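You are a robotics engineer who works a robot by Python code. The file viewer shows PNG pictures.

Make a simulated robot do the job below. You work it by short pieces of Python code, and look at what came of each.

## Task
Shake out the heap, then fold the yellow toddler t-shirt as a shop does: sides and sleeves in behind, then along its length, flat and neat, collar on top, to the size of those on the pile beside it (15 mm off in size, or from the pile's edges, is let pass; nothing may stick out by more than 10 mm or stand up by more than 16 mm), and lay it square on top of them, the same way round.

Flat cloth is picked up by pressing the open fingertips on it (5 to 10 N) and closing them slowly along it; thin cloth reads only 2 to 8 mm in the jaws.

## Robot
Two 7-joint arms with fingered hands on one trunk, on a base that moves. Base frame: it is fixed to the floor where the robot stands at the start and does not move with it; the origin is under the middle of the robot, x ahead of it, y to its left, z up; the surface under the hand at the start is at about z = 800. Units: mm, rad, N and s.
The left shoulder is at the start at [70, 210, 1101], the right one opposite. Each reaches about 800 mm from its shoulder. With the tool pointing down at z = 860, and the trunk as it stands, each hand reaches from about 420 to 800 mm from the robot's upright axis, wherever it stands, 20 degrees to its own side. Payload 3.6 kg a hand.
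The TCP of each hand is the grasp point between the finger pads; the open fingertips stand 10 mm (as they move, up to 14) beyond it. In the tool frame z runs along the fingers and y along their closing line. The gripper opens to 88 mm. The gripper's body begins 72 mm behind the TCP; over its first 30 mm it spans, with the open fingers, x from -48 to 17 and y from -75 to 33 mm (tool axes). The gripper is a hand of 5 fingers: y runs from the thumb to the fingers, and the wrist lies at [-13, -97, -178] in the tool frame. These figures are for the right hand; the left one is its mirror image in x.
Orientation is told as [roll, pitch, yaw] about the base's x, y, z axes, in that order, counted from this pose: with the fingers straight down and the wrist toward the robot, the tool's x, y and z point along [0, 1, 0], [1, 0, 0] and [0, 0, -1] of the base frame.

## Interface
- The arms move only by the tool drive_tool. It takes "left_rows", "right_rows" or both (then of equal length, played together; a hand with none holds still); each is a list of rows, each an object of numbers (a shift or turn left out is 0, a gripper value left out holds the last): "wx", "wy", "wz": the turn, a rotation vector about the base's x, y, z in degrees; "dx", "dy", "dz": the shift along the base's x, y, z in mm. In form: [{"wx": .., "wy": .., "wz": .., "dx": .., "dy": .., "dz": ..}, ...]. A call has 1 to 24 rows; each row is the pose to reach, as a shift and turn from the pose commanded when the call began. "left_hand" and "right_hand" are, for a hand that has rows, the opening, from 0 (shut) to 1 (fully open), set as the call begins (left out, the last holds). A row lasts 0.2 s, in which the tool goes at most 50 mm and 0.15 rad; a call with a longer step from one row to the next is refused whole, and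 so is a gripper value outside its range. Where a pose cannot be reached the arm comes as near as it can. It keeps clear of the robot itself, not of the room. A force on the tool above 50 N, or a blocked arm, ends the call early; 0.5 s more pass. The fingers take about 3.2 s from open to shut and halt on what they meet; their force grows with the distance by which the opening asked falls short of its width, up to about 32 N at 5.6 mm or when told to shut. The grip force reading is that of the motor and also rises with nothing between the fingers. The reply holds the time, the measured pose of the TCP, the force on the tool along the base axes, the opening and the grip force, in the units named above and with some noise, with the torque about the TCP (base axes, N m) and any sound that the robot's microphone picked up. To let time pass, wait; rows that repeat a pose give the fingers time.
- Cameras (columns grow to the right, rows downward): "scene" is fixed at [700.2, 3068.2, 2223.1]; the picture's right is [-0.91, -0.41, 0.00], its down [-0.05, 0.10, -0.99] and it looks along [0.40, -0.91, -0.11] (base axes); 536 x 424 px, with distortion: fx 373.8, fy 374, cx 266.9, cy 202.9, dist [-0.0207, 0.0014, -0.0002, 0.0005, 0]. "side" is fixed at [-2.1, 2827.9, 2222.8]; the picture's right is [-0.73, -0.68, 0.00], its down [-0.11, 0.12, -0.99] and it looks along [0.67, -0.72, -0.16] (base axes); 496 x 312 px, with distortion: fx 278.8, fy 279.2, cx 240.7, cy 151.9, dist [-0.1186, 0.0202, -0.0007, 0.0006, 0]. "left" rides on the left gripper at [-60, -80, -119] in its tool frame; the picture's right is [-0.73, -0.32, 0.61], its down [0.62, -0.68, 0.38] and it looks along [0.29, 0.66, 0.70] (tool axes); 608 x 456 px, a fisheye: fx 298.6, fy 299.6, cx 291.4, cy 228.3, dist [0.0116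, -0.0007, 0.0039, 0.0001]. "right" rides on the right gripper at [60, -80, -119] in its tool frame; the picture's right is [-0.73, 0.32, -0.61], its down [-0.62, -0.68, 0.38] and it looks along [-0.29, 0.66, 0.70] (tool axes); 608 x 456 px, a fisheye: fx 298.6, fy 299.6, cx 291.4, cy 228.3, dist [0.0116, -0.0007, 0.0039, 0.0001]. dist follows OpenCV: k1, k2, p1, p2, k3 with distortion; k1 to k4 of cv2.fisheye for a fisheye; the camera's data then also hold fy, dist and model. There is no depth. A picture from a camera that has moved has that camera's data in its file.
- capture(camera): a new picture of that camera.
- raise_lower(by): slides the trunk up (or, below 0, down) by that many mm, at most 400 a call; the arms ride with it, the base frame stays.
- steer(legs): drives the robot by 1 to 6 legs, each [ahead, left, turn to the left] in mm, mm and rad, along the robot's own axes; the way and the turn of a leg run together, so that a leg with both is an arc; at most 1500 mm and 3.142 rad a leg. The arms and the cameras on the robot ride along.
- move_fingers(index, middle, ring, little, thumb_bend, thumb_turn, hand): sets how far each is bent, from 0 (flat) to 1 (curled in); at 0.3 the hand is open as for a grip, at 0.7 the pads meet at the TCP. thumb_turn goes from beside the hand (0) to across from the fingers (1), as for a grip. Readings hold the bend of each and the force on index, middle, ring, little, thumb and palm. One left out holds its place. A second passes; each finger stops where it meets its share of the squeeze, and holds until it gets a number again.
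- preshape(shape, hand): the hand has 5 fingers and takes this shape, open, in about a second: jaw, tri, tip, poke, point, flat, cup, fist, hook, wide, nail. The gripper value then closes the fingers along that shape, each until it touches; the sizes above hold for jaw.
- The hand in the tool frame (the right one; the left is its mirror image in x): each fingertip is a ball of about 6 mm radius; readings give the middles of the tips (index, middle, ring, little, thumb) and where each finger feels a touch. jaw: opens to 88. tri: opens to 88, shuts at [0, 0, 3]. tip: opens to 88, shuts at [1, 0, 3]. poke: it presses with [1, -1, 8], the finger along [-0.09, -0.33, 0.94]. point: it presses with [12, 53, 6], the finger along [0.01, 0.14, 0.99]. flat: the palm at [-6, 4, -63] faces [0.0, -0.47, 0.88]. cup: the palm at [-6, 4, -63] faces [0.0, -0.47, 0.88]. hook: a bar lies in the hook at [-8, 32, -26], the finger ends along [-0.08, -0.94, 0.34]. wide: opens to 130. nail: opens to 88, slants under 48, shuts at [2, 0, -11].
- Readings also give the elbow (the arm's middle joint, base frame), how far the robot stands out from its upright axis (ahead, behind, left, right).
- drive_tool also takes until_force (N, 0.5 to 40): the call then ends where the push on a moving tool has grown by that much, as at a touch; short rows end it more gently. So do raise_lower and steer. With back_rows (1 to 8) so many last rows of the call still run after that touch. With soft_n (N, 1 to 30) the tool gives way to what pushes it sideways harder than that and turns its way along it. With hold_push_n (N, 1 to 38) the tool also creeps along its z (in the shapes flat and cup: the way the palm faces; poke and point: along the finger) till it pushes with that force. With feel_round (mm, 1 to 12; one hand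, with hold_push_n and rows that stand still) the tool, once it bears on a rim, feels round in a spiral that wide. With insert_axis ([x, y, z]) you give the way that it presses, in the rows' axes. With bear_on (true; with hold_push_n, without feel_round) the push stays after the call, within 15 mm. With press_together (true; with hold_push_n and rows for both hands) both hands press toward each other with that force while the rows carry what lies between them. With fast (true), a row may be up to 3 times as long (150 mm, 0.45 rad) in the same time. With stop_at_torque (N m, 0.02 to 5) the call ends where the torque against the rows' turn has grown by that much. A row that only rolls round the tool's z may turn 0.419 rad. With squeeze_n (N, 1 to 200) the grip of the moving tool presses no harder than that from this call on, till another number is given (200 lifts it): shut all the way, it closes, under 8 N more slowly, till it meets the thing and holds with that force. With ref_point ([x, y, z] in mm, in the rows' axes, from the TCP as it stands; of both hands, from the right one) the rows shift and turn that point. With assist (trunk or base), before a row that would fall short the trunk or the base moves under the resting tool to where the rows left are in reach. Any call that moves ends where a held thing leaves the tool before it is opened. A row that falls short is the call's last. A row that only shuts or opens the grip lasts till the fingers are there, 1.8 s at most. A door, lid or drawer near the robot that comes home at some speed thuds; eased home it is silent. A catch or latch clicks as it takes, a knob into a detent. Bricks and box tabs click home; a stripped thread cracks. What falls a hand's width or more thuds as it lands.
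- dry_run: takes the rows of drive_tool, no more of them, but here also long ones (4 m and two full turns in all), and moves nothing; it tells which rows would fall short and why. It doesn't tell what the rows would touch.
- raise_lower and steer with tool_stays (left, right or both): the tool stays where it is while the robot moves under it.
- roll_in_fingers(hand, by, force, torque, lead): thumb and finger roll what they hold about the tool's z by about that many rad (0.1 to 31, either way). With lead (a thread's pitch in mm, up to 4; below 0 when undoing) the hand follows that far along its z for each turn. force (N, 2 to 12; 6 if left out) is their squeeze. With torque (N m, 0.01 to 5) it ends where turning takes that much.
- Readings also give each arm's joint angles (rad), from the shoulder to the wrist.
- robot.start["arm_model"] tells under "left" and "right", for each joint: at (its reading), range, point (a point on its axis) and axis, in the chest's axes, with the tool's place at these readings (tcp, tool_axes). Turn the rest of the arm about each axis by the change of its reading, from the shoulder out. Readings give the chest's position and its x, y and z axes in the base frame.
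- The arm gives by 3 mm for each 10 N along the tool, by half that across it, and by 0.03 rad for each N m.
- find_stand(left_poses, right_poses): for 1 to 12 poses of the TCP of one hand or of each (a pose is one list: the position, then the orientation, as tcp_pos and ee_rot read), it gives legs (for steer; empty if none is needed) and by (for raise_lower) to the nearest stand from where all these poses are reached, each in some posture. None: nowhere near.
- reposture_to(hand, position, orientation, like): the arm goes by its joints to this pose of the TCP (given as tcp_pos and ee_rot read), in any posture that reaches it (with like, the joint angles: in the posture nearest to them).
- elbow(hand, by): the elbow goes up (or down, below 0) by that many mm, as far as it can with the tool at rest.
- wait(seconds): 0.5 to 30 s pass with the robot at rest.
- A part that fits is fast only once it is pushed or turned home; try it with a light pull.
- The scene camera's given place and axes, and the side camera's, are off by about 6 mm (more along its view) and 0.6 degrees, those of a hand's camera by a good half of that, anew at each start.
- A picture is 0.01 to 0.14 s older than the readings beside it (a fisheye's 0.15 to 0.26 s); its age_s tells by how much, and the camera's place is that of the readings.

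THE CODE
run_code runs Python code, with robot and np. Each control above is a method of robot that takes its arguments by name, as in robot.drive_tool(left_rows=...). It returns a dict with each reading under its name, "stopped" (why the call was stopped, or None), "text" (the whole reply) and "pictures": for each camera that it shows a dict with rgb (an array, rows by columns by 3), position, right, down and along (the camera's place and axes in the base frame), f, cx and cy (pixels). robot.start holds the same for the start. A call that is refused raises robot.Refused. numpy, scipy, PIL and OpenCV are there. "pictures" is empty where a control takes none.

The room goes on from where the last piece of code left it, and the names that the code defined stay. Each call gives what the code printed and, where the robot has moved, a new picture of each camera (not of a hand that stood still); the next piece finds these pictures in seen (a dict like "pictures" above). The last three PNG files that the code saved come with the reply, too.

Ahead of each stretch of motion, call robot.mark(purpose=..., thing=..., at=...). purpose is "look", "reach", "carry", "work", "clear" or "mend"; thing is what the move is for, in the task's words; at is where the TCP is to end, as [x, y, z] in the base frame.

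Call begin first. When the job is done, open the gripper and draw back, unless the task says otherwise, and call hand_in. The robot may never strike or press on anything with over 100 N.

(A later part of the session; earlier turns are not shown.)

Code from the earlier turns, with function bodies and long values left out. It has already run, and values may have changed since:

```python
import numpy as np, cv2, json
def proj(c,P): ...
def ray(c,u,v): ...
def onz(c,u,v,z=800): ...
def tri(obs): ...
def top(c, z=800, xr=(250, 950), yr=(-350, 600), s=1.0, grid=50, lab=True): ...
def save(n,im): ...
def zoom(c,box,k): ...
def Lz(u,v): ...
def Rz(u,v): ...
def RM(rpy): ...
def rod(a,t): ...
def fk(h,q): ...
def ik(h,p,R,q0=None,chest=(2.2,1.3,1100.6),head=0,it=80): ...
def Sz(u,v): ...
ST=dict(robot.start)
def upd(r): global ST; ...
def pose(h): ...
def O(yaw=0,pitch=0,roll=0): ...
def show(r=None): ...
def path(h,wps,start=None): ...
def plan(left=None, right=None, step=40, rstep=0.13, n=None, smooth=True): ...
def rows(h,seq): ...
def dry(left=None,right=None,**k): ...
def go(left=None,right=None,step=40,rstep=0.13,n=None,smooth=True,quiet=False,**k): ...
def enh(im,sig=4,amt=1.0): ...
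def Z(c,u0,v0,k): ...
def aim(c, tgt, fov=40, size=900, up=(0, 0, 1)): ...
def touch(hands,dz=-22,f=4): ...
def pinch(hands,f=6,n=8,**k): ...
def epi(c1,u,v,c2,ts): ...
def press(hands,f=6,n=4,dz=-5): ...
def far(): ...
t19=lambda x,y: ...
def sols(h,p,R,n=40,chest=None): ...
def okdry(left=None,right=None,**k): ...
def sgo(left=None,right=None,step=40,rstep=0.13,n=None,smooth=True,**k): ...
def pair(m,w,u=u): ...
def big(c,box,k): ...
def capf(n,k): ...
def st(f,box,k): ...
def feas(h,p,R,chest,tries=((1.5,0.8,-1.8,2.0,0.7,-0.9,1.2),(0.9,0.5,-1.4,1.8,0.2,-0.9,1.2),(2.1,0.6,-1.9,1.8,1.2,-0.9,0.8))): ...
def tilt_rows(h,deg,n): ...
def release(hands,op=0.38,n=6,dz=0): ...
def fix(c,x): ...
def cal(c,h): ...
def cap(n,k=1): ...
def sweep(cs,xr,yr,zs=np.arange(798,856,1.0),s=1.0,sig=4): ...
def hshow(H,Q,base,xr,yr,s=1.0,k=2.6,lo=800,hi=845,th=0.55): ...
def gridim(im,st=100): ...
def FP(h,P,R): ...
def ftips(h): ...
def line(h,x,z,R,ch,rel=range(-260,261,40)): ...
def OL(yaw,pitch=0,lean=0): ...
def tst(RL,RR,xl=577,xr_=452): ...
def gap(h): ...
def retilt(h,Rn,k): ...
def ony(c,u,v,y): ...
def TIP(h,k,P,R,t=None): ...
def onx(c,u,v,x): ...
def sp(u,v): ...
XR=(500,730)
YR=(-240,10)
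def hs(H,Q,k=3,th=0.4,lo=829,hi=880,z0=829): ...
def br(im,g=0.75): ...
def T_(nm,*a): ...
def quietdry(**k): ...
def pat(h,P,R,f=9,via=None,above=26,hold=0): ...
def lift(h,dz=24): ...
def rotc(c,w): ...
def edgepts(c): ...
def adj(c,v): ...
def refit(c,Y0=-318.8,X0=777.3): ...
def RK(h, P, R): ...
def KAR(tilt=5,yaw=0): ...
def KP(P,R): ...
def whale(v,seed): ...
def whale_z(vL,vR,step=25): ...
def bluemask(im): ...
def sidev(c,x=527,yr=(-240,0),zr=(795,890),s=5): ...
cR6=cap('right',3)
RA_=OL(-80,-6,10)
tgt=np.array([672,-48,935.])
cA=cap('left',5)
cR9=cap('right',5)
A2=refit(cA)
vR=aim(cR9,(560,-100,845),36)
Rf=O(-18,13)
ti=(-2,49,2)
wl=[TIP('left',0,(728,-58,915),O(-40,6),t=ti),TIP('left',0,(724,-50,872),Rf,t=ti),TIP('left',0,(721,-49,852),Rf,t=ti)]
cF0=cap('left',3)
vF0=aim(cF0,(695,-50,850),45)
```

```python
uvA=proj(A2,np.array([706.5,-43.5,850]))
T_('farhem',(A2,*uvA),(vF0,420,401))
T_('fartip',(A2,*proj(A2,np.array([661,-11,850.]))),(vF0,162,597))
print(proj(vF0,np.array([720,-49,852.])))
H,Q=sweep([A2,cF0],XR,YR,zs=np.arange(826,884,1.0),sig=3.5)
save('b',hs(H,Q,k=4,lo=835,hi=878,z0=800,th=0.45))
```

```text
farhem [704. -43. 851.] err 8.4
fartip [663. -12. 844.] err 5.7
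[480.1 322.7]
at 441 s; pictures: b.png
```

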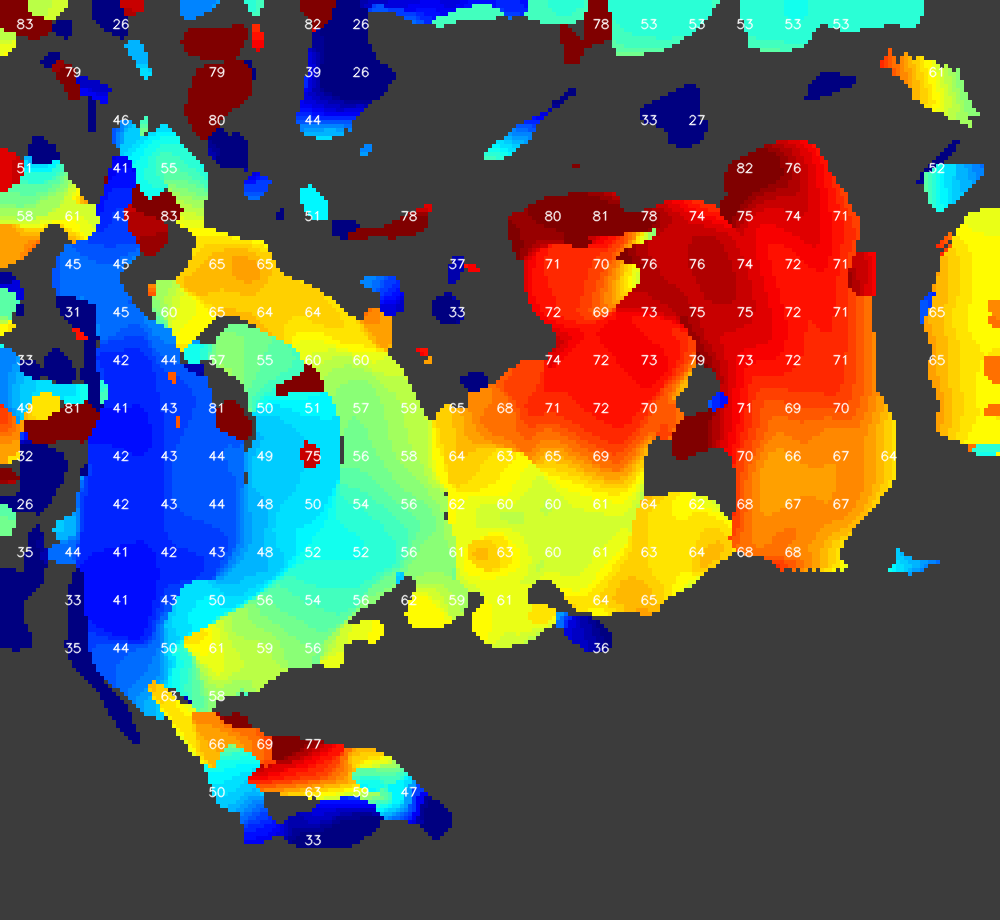

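```python
wl=[TIP('left',0,(712,-50,850),Rf),TIP('left',0,(699,-50,850.5),Rf)]
robot.mark(purpose='work',thing='yellow toddler t-shirt',at=wl[-1][0].round().tolist())
go(left=wl,step=4,until_force=4)
print(ftips('left'))
cF1=cap('left',3); vF1=aim(cF1,(695,-50,850),45); save('a',np.hstack([vF0['rgb'],vF1['rgb']]))
cR10=cap('right',3); save('b',np.hstack([enh(aim(c,(590,-90,845),36,size=750)['rgb'],4,1.0) for c in (cR9,cR10)]))
```

```text
t 442.9 stopped None base [1.7, -111.6, -0.004] chest z 1133.6
  left [653.2, -34.7, 864.3] [ -0.3  13.  -18. ] F [0.2, -0.4, 0.4] w 86.0 g 0.1 [0.0, 0.1, 0.0, 0.0, 0.0, 0.1] q [1.58, 0.3, -1.866, 1.045, 1.529, -0.941, 0.499]
  right [476.4, -300.1, 842.8] [  0.4 -23.5  47.1] F [0.0, 1.9, -0.1] w 0.0 g 0.0 [0.1, 0.0, 0.1, 0.0, 0.1, 0.0] q [1.696, 1.19, -2.304, 2.042, 2.285, 0.089, -0.932]
  >> ["left joints allow a turn about the tool's z of: [0.698, -1.222]"]
[[699. -50. 851.]
 [661. -30. 904.]
 [665. -16. 911.]
 [667.  -7. 917.]
 [607. -20. 875.]]
at 443 s; pictures: scene, left, side, a.png, b.png
```

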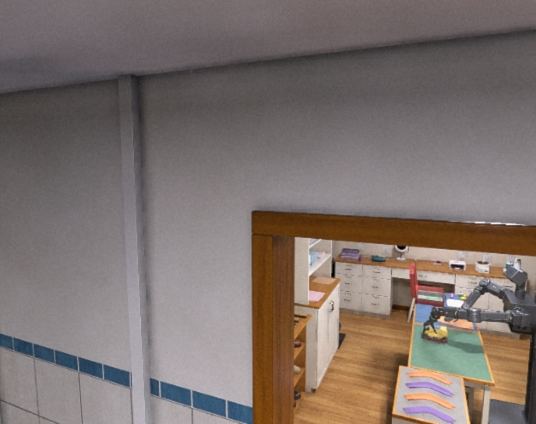

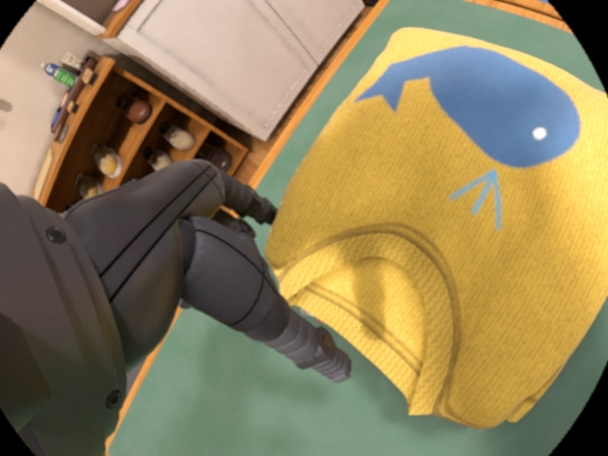

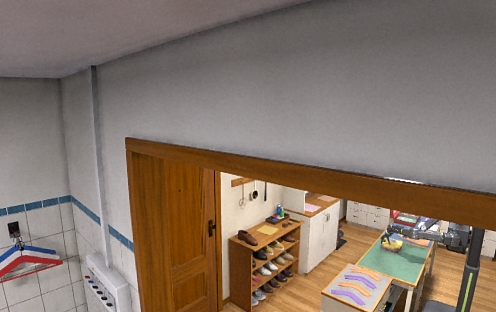

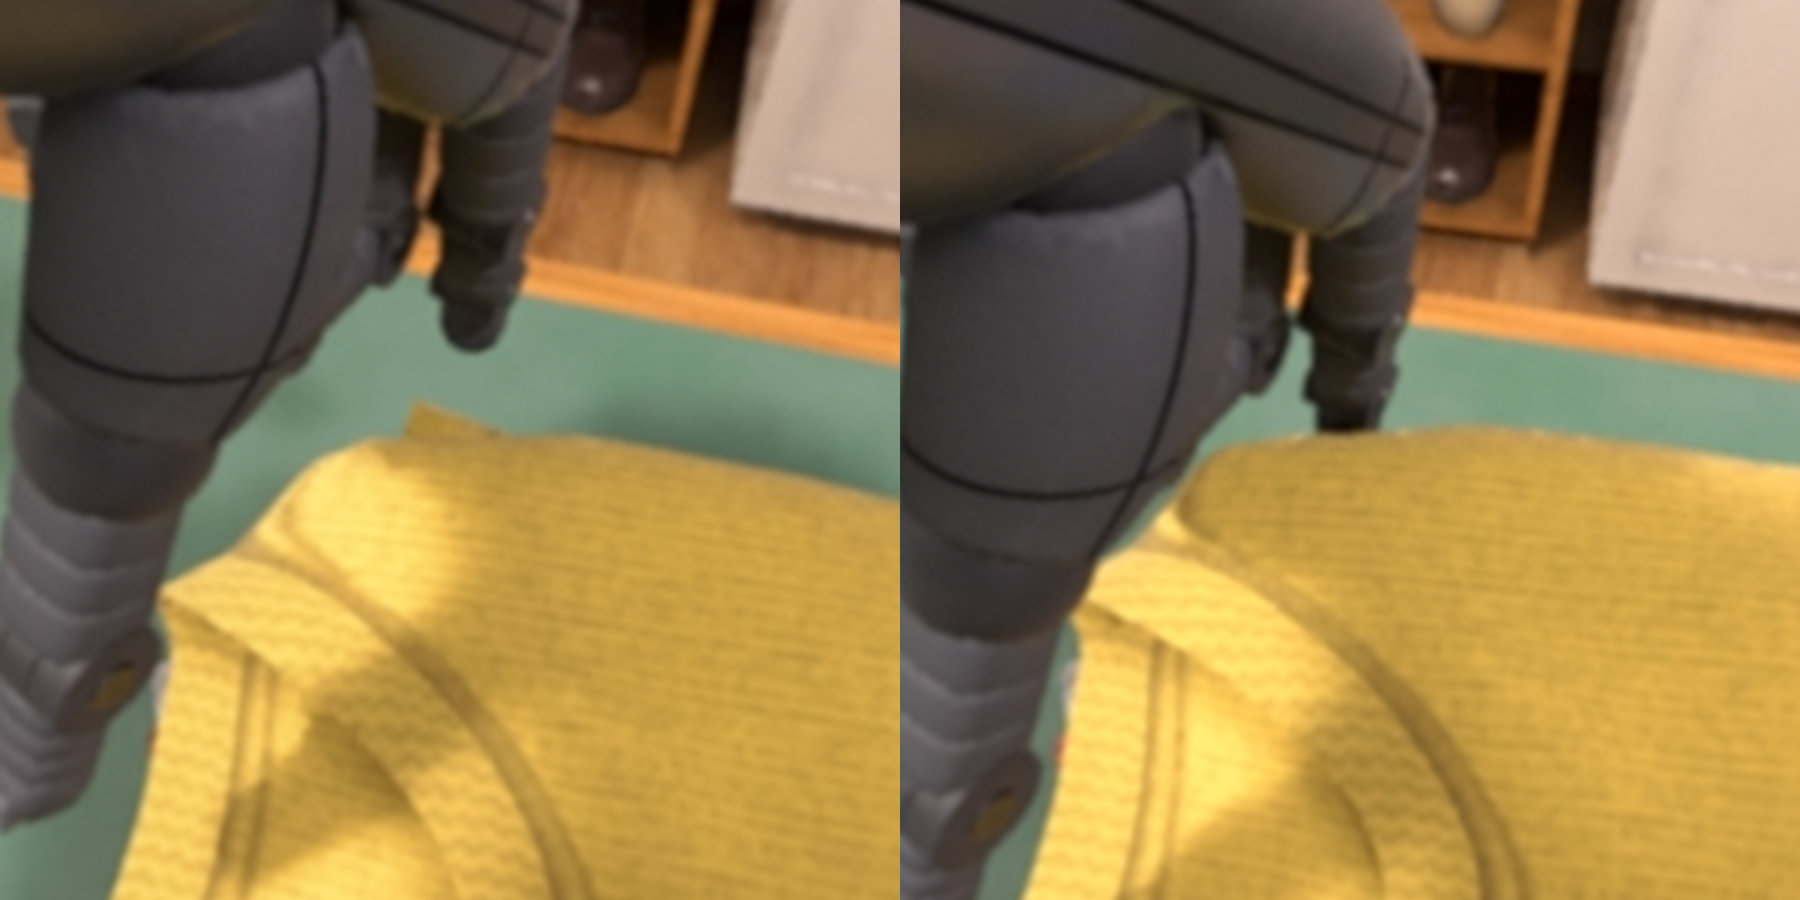

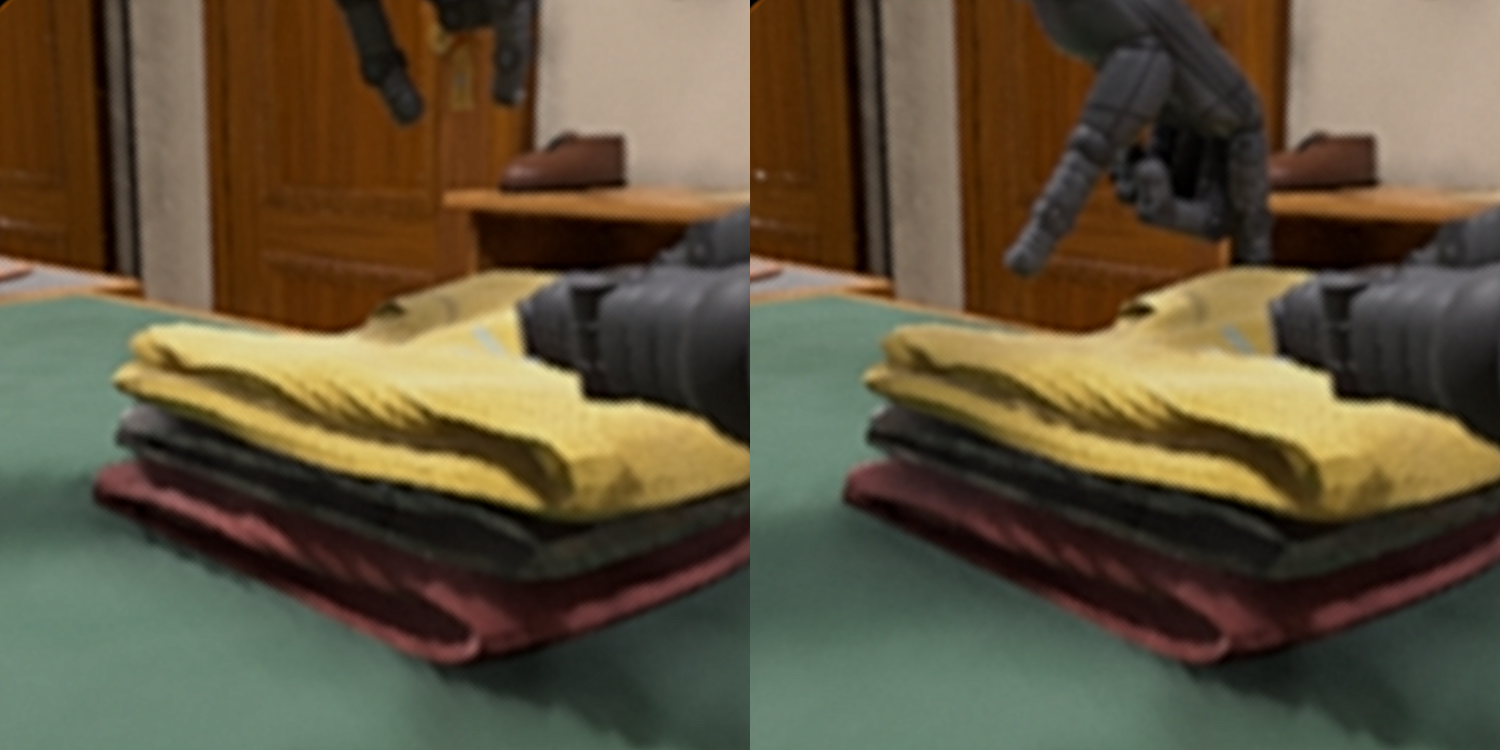

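```python
go(left=[TIP('left',0,(695,-50,850),Rf)],step=2,until_force=4)
print(ftips('left'))
cF2=cap('left',2); vF2=aim(cF2,(695,-50,850),45)
wl=[TIP('left',0,(701,-50,854),Rf),TIP('left',0,(720,-49,855),Rf)]
robot.mark(purpose='clear',thing='yellow toddler t-shirt',at=wl[-1][0].round().tolist())
go(left=wl,step=7)
cF3=cap('left',3); vF3=aim(cF3,(695,-50,850),45); save('a',np.hstack([vF2['rgb'],vF3['rgb']]))
cR10=cap('right',3); save('b',np.hstack([enh(aim(c,(590,-90,845),36,size=750)['rgb'],4,1.0) for c in (cR9,cR10)]))
save('c',np.hstack([top(c,z=850,xr=(520,730),yr=(-110,0),s=4.5,grid=10) for c in (cF0,cF3)]))
```

```text
t 444.0 stopped None base [1.7, -111.6, -0.004] chest z 1133.6
  left [649.4, -34.5, 862.8] [ -0.3  13.  -18. ] F [0.0, -0.4, -0.3] w 86.0 g 0.1 [0.0, 0.0, 0.0, 0.0, 0.0, 0.1] q [1.581, 0.312, -1.869, 1.073, 1.517, -0.937, 0.52]
  right [476.5, -300.1, 842.7] [  0.4 -23.5  47.1] F [0.2, 2.1, -0.2] w 0.0 g 0.1 [0.0, 0.0, 0.0, 0.1, 0.1, 0.1] q [1.696, 1.19, -2.304, 2.042, 2.285, 0.089, -0.932]
  >> ["left joints allow a turn about the tool's z of: [0.698, -1.222]"]
[[696. -50. 849.]
 [657. -29. 903.]
 [661. -15. 909.]
 [663.  -7. 915.]
 [603. -20. 873.]]
t 445.1 stopped None base [1.7, -111.6, -0.002] chest z 1133.6
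  left [672.9, -34.6, 868.8] [  0.3  13.2 -18.4] F [-1.0, -0.2, -0.2] w 86.0 g 0.0 [0.1, 0.0, 0.0, 0.0, 0.0, 0.0] q [1.555, 0.23, -1.826, 0.876, 1.569, -0.97, 0.372]
  right [476.7, -300.3, 842.7] [  0.4 -23.5  47.1] F [0.4, 2.2, -0.3] w 0.0 g 0.0 [0.0, 0.0, 0.0, 0.0, 0.0, 0.0] q [1.696, 1.19, -2.306, 2.042, 2.285, 0.089, -0.932]
  >> ["left joints allow a turn about the tool's z of: [0.524, -1.047]"]
at 445 s; pictures: scene, left, side, a.png, b.png, c.png
```

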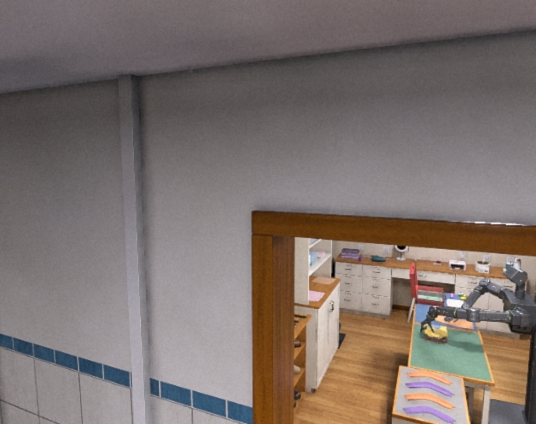

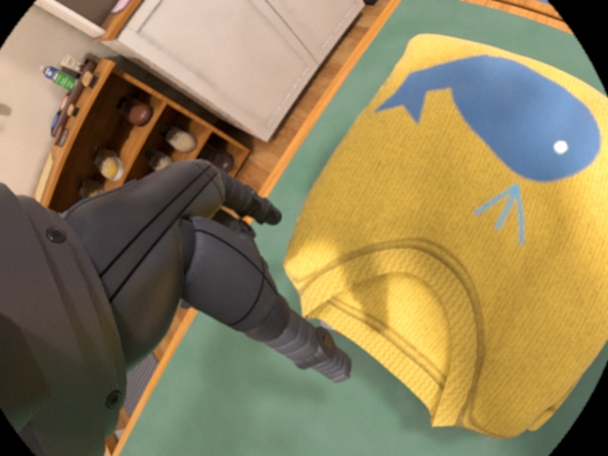

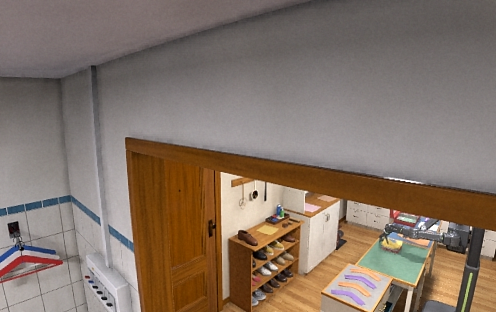

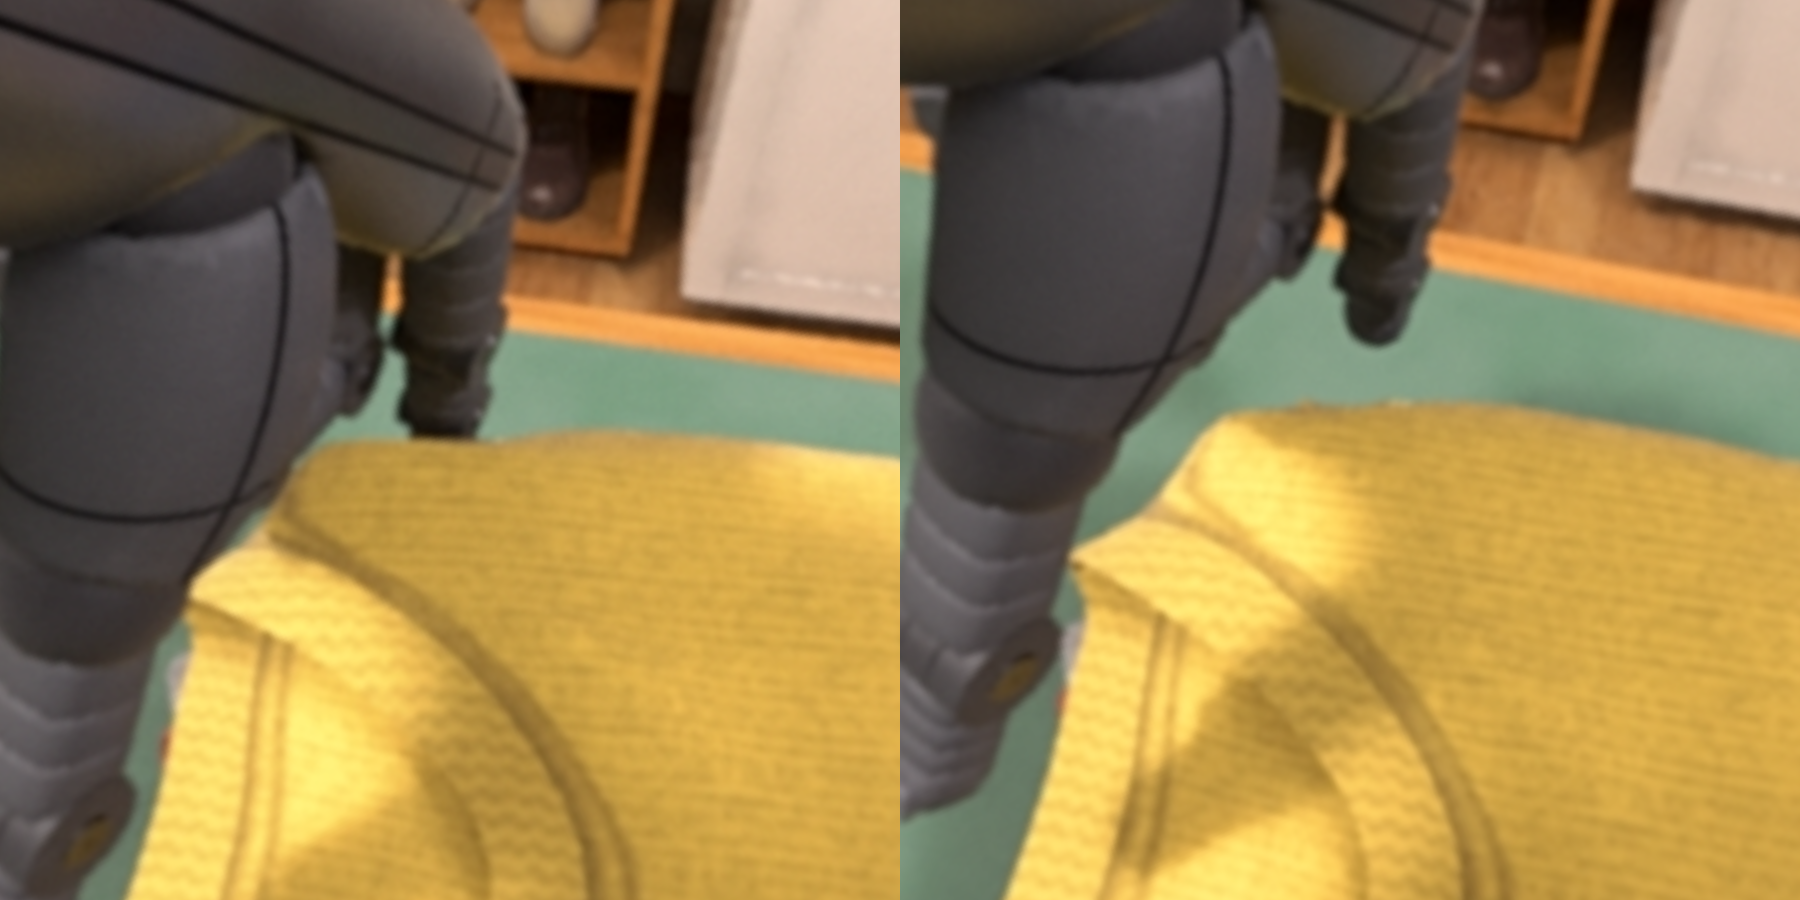

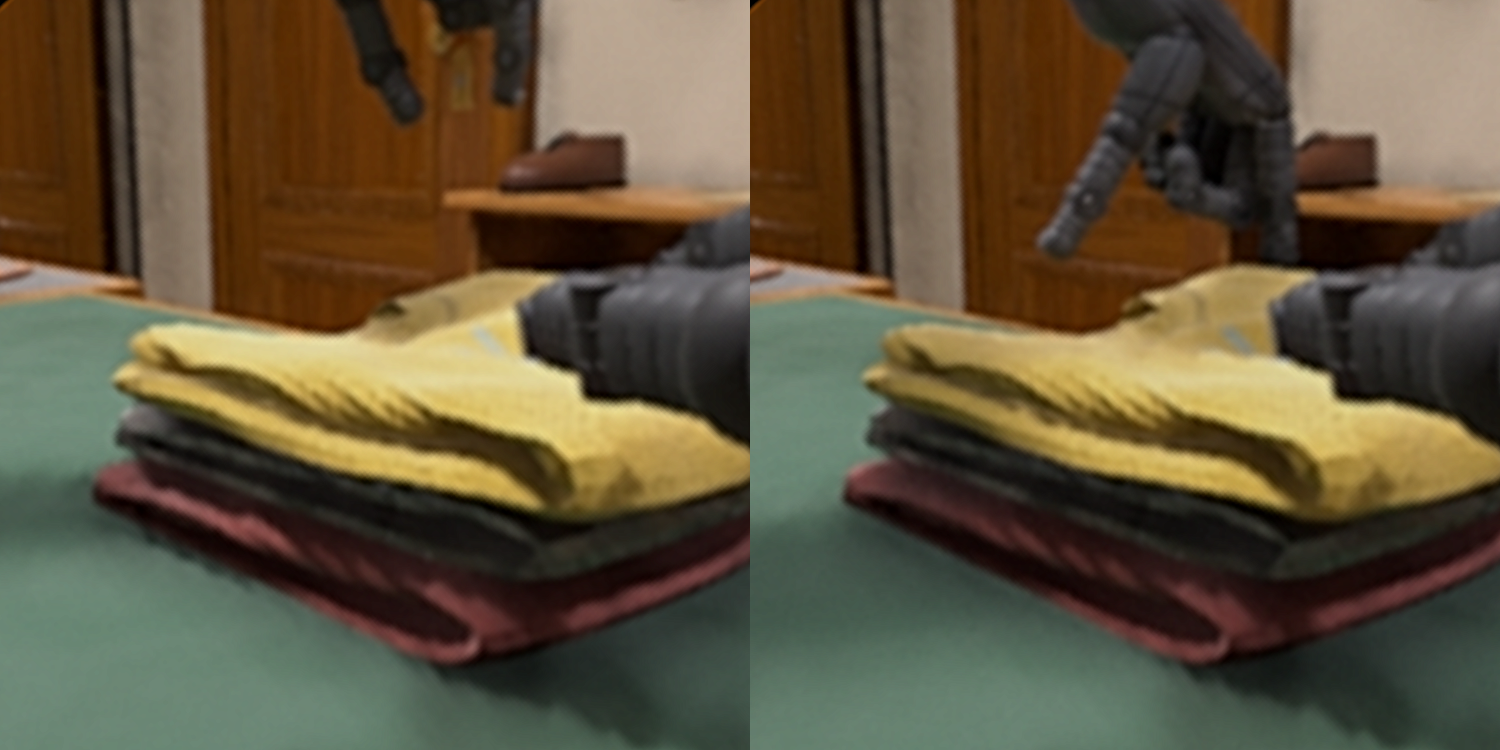

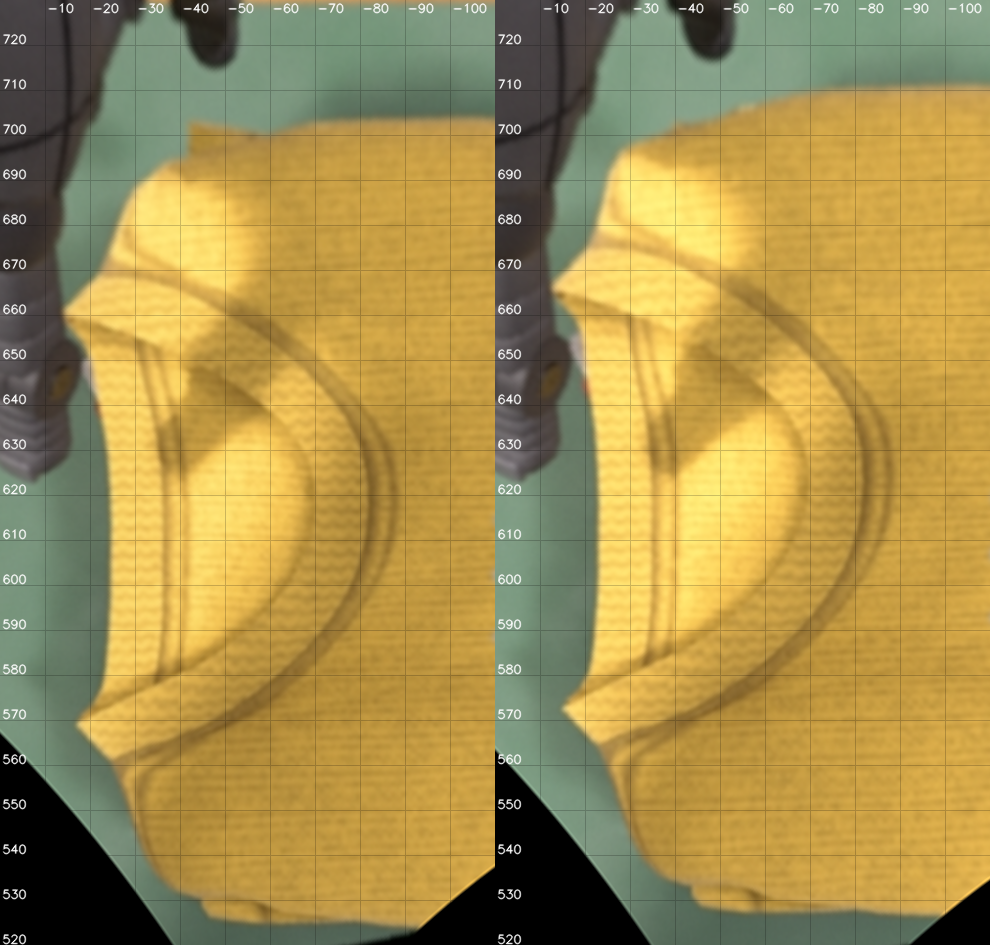

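```python
wl=[TIP('left',0,(719,-54,837),Rf),TIP('left',0,(705,-54,837),Rf)]
robot.mark(purpose='mend',thing='pile',at=wl[-1][0].round().tolist())
go(left=wl[:1],step=10,quiet=True)
go(left=wl[1:],step=3,until_force=3)
print(ftips('left'))
cR11=cap('right',4); save('b',np.hstack([enh(aim(c,(560,-100,835),30,size=600)['rgb'],4,1.0) for c in (cR6,cR9,cR11)]))
```

```text
t 447.4 stopped None base [1.7, -111.6, -0.004] chest z 1131.8
  left [658.9, -38.7, 850.3] [  0.   12.8 -17.9] F [-0.2, -0.2, -0.2] w 86.0 g 0.1 [0.1, 0.0, 0.0, 0.1, 0.1, 0.1] q [1.567, 0.26, -1.899, 0.984, 1.555, -0.908, 0.478]
  right [476.4, -300.1, 842.8] [  0.4 -23.5  47.1] F [0.2, 2.4, 0.2] w 0.0 g 0.0 [0.0, 0.0, 0.1, 0.0, 0.1, 0.0] q [1.71, 1.19, -2.314, 2.046, 2.29, 0.089, -0.934]
  >> ["left joints allow a turn about the tool's z of: [0.698, -1.047]"]
[[705. -54. 837.]
 [667. -34. 890.]
 [670. -20. 897.]
 [673. -11. 903.]
 [612. -24. 861.]]
at 447 s; pictures: scene, left, side, b.png
```

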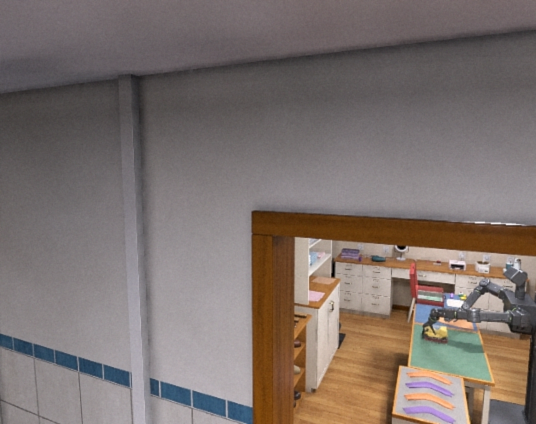

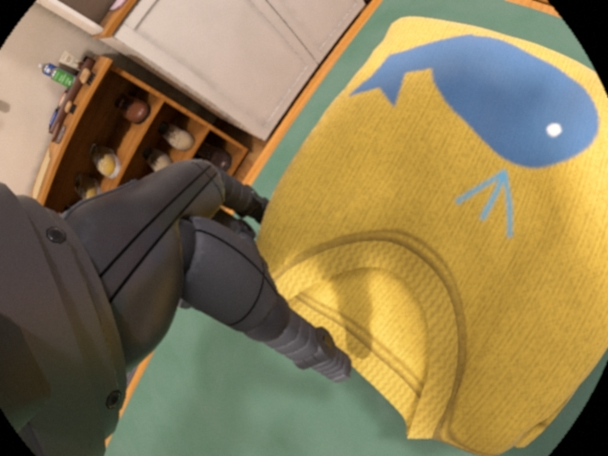

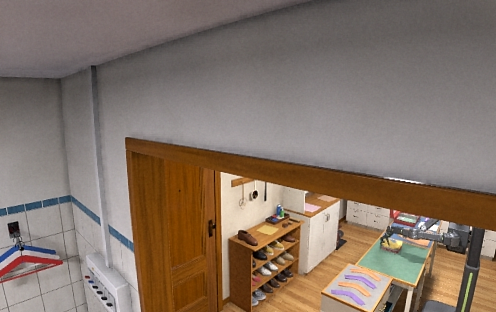

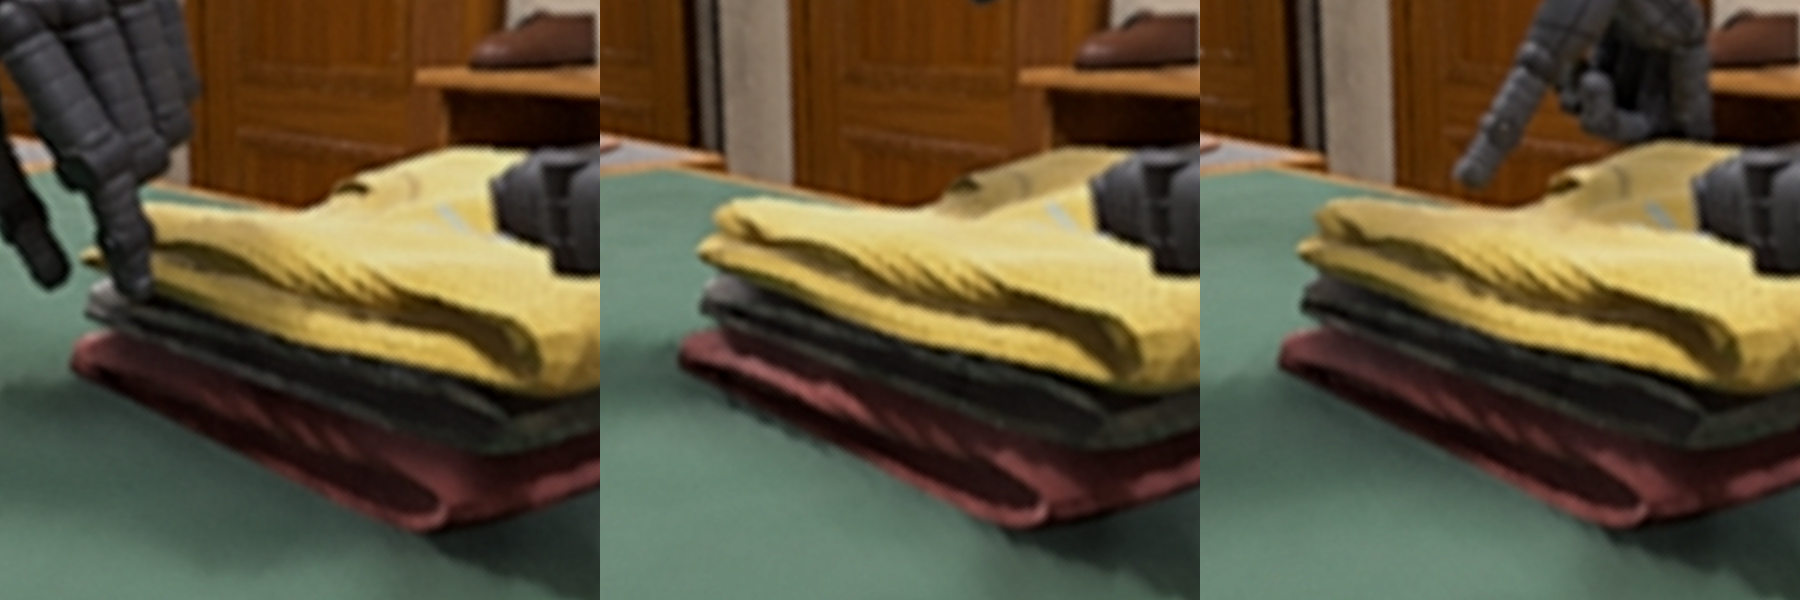

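```python
go(left=[TIP('left',0,(700,-54,837),Rf)],step=2.5,until_force=3)
print(ftips('left'))
cR11=cap('right',4); save('b',np.hstack([enh(aim(c,(560,-100,835),30,size=600)['rgb'],4,1.0) for c in (cR6,cR9,cR11)]))
```

```text
t 448.6 stopped None base [1.7, -111.6, -0.002] chest z 1131.8
  left [654.3, -39.1, 850.2] [ -0.2  13.3 -18. ] F [0.2, -0.3, 0.0] w 81.5 g 0.1 [0.5, 0.0, 0.1, 0.0, 0.0, 0.0] q [1.569, 0.272, -1.899, 1.011, 1.552, -0.913, 0.492]
  right [476.6, -300.1, 842.6] [  0.4 -23.5  47.1] F [0.3, 2.0, 0.2] w 0.0 g 0.1 [0.1, 0.0, 0.0, 0.0, 0.0, 0.0] q [1.71, 1.19, -2.314, 2.046, 2.292, 0.089, -0.934]
  >> ["left joints allow a turn about the tool's z of: [0.698, -1.047]"]
[[700. -55. 838.]
 [663. -34. 890.]
 [666. -20. 896.]
 [668. -12. 902.]
 [608. -24. 861.]]
at 449 s; pictures: scene, left, side, b.png
```

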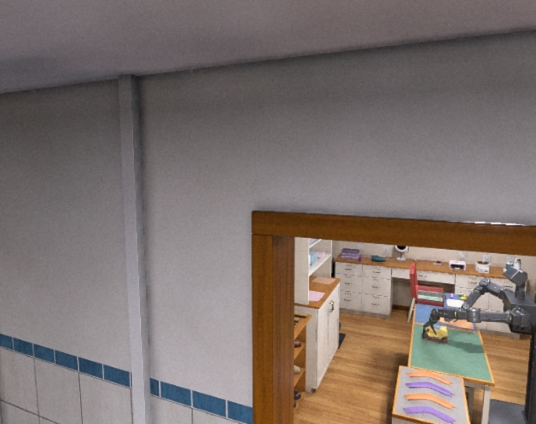

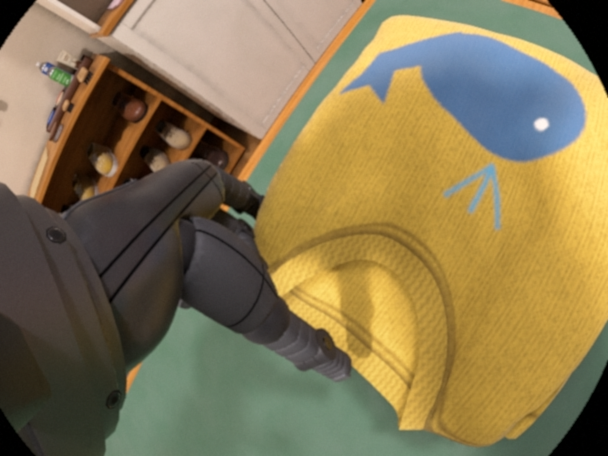

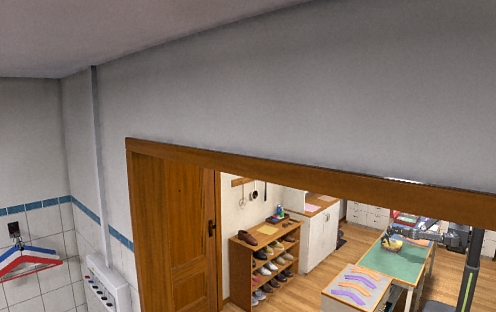

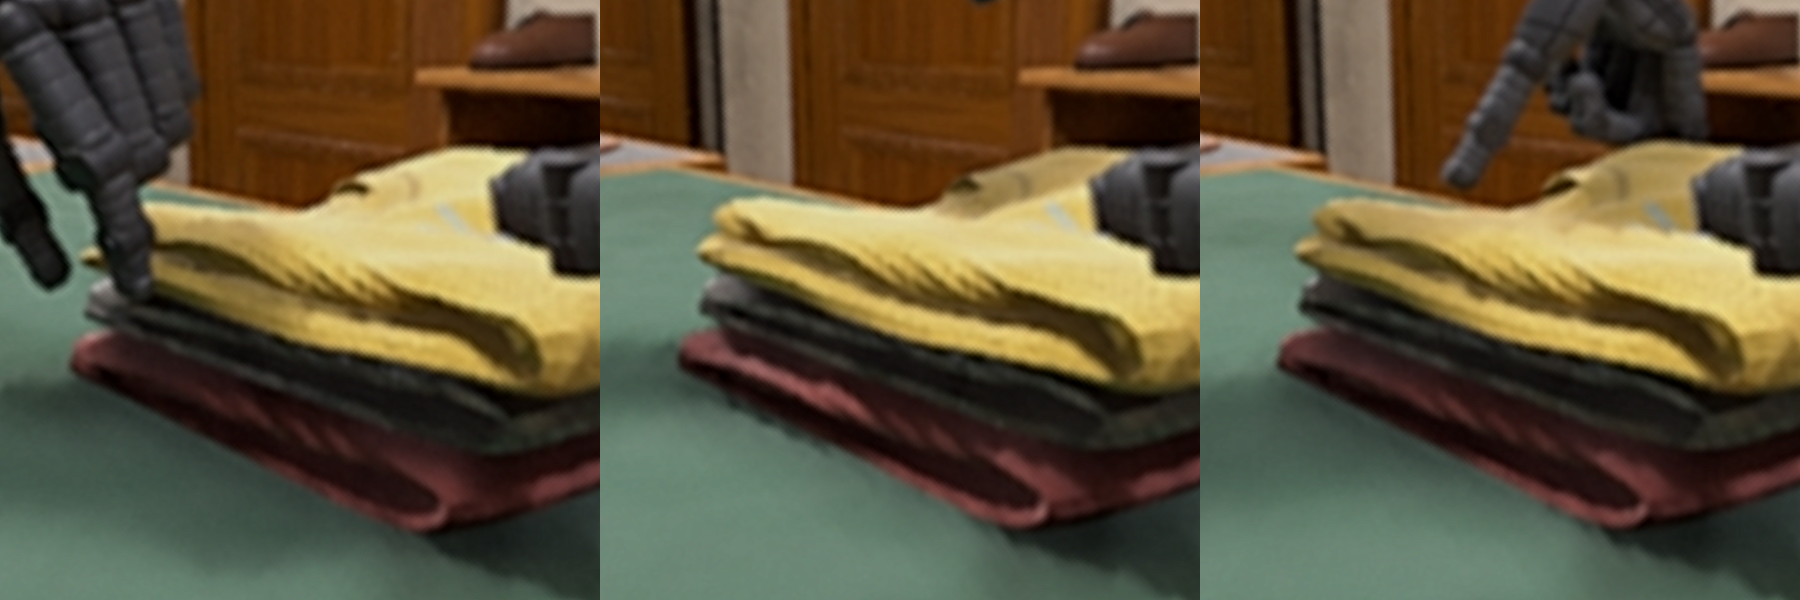

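```python
ti=(-0.1,50.3,2.2)
go(left=[TIP('left',0,(696,-54,837),Rf,t=ti)],step=2,until_force=3)
cR11=cap('right',4)
wl=[TIP('left',0,(716,-53,839),Rf,t=ti),TIP('left',0,(722,-52,880),Rf,t=ti),(np.array([672,-48,935.]),RA_)]
robot.mark(purpose='clear',thing='yellow toddler t-shirt',at=wl[-1][0].round().tolist())
sgo(left=wl,step=22,quiet=True); upd(robot.wait(seconds=0.5))
cR12=cap('right',4); save('b',np.hstack([enh(aim(c,(560,-100,835),30,size=600)['rgb'],4,1.0) for c in (cR6,cR11,cR12)]))
cA=cap('left',5); A3=refit(cA); print(A3['position'])
save('a',top(A3,z=850,xr=(490,730),yr=(-250,10),s=4,grid=10))
```

```text
t 450.9 stopped None base [1.7, -111.6, -0.004] chest z 1131.8
  left [649.8, -37.7, 850.4] [  0.2  12.9 -18. ] F [-0.6, -0.3, -0.3] w 83.0 g 0.0 [0.0, 0.0, 0.0, 0.1, 0.1, 0.1] q [1.58, 0.291, -1.909, 1.058, 1.527, -0.908, 0.529]
  right [476.5, -300.1, 842.7] [  0.4 -23.5  47.1] F [0.1, 2.0, 0.2] w 0.0 g 0.0 [0.1, 0.0, 0.0, 0.0, 0.1, 0.0] q [1.71, 1.19, -2.314, 2.046, 2.292, 0.089, -0.934]
  >> ["left joints allow a turn about the tool's z of: [0.698, -1.222]"]
[-0.09, -0.16, 0.08, 0.28, 0.09, 0.01] 0.34
[ 580.    35.1 1028.5]
at 454 s; pictures: scene, left, side, b.png, a.png
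```

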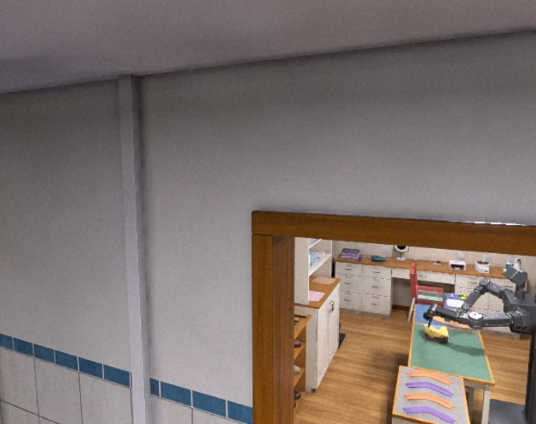

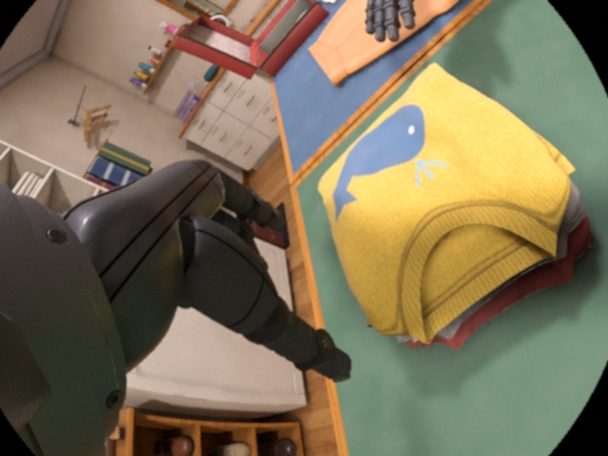

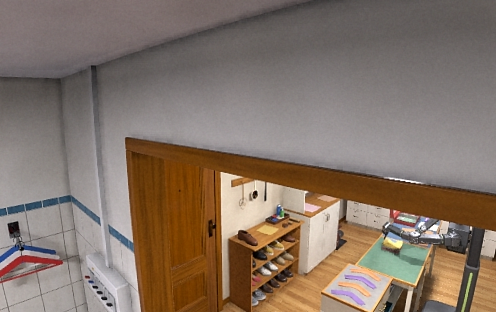

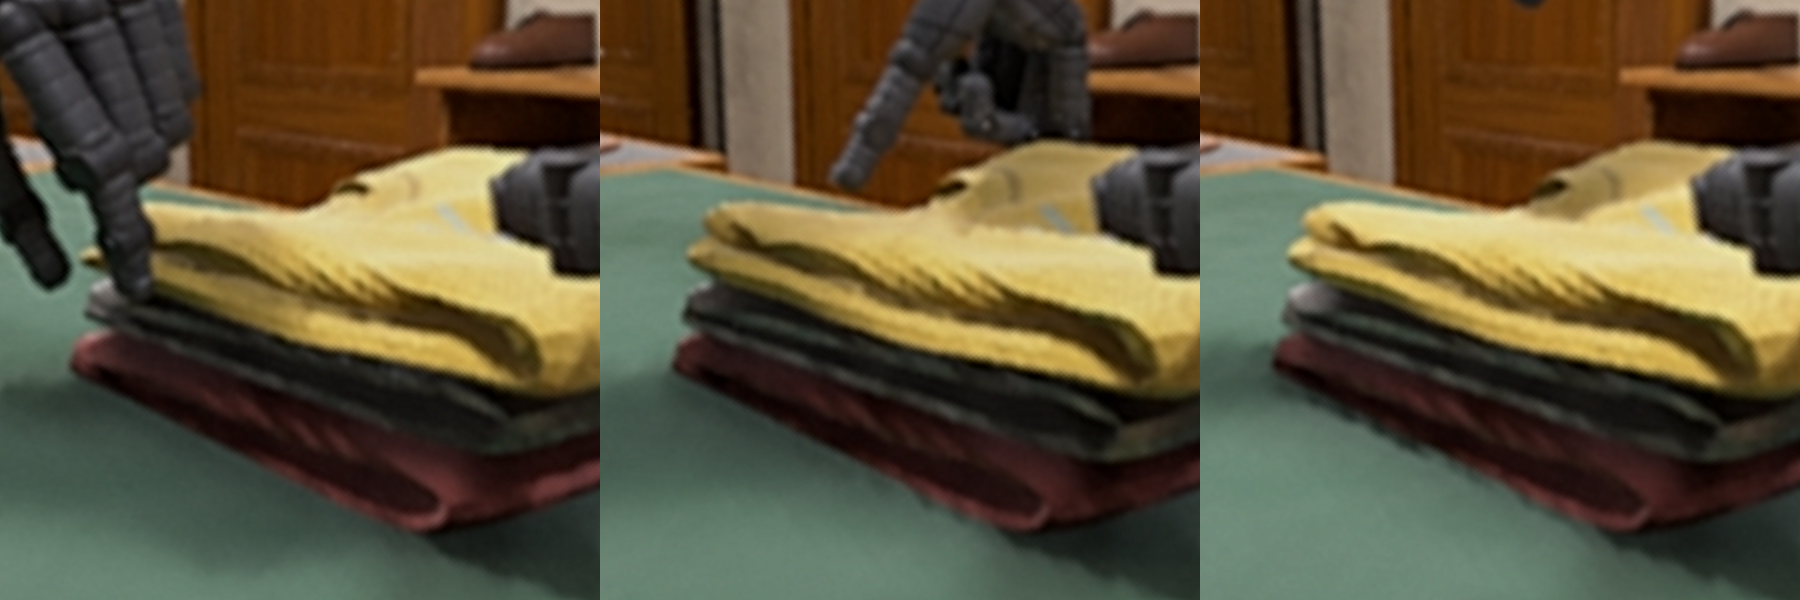

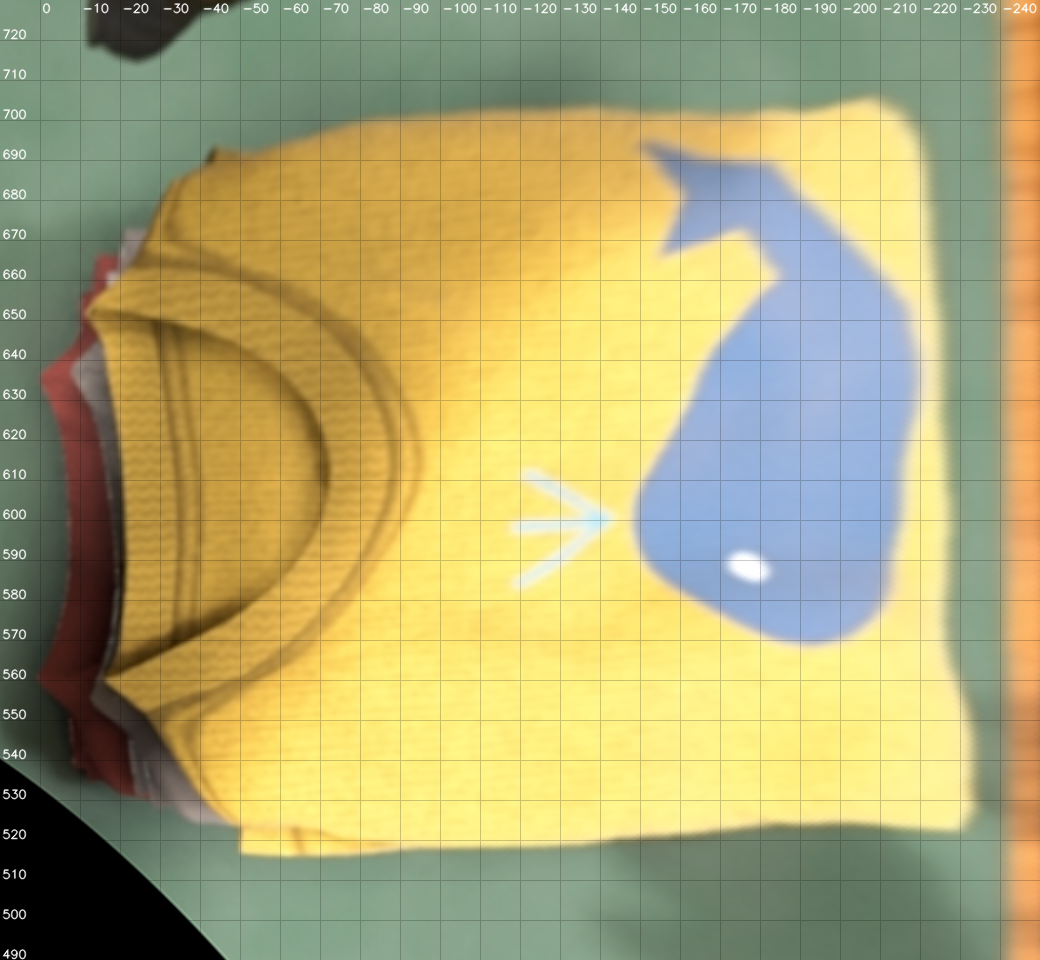

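```python
Rp=O(68,-27)
wr=[FP('right',(568,-246,850),O(60,-26)),FP('right',(580,-232,831),Rp)]
print(quietdry(right=wr+[FP('right',(580,-204,831),Rp)]))
robot.mark(purpose='mend',thing='pile',at=FP('right',(580,-208,831),Rp)[0].round().tolist())
sgo(right=wr,step=22)
print(ftips('right'))
cR13=cap('right',3); print(cR13['position']); save('a',enh(aim(cR13,(590,-200,835),60)['rgb'],3,1.0))
```

```text
True
t 455.9 stopped None base [1.7, -111.6, -0.004] chest z 1131.6
  left [671.9, -48.4, 934.9] [ 10.   -7.8 -81.2] F [-1.1, 0.1, -0.7] w 85.0 g 0.0 [0.0, 0.1, 0.0, 0.0, 0.0, 0.1] q [1.452, 0.384, -1.424, 0.904, 2.007, -1.002, -1.126]
  right [545.6, -294.3, 779.9] [ -0.1 -27.3  68.1] F [-0.5, 1.8, 0.1] w 0.0 g 0.1 [0.1, 0.1, 0.0, 0.1, 0.0, 0.1] q [0.888, 0.913, -1.299, 1.363, 2.51, -0.675, -1.59]
  >> ["right joints allow a turn about the tool's z of: [1.222, -1.571]"]
[[ 560. -232.  835.]
 [ 580. -231.  835.]
 [ 594. -245.  835.]
 [ 604. -271.  836.]
 [ 522. -261.  837.]]
[ 437.8 -390.7  849.8]
at 456 s; pictures: scene, right, side, a.png
```

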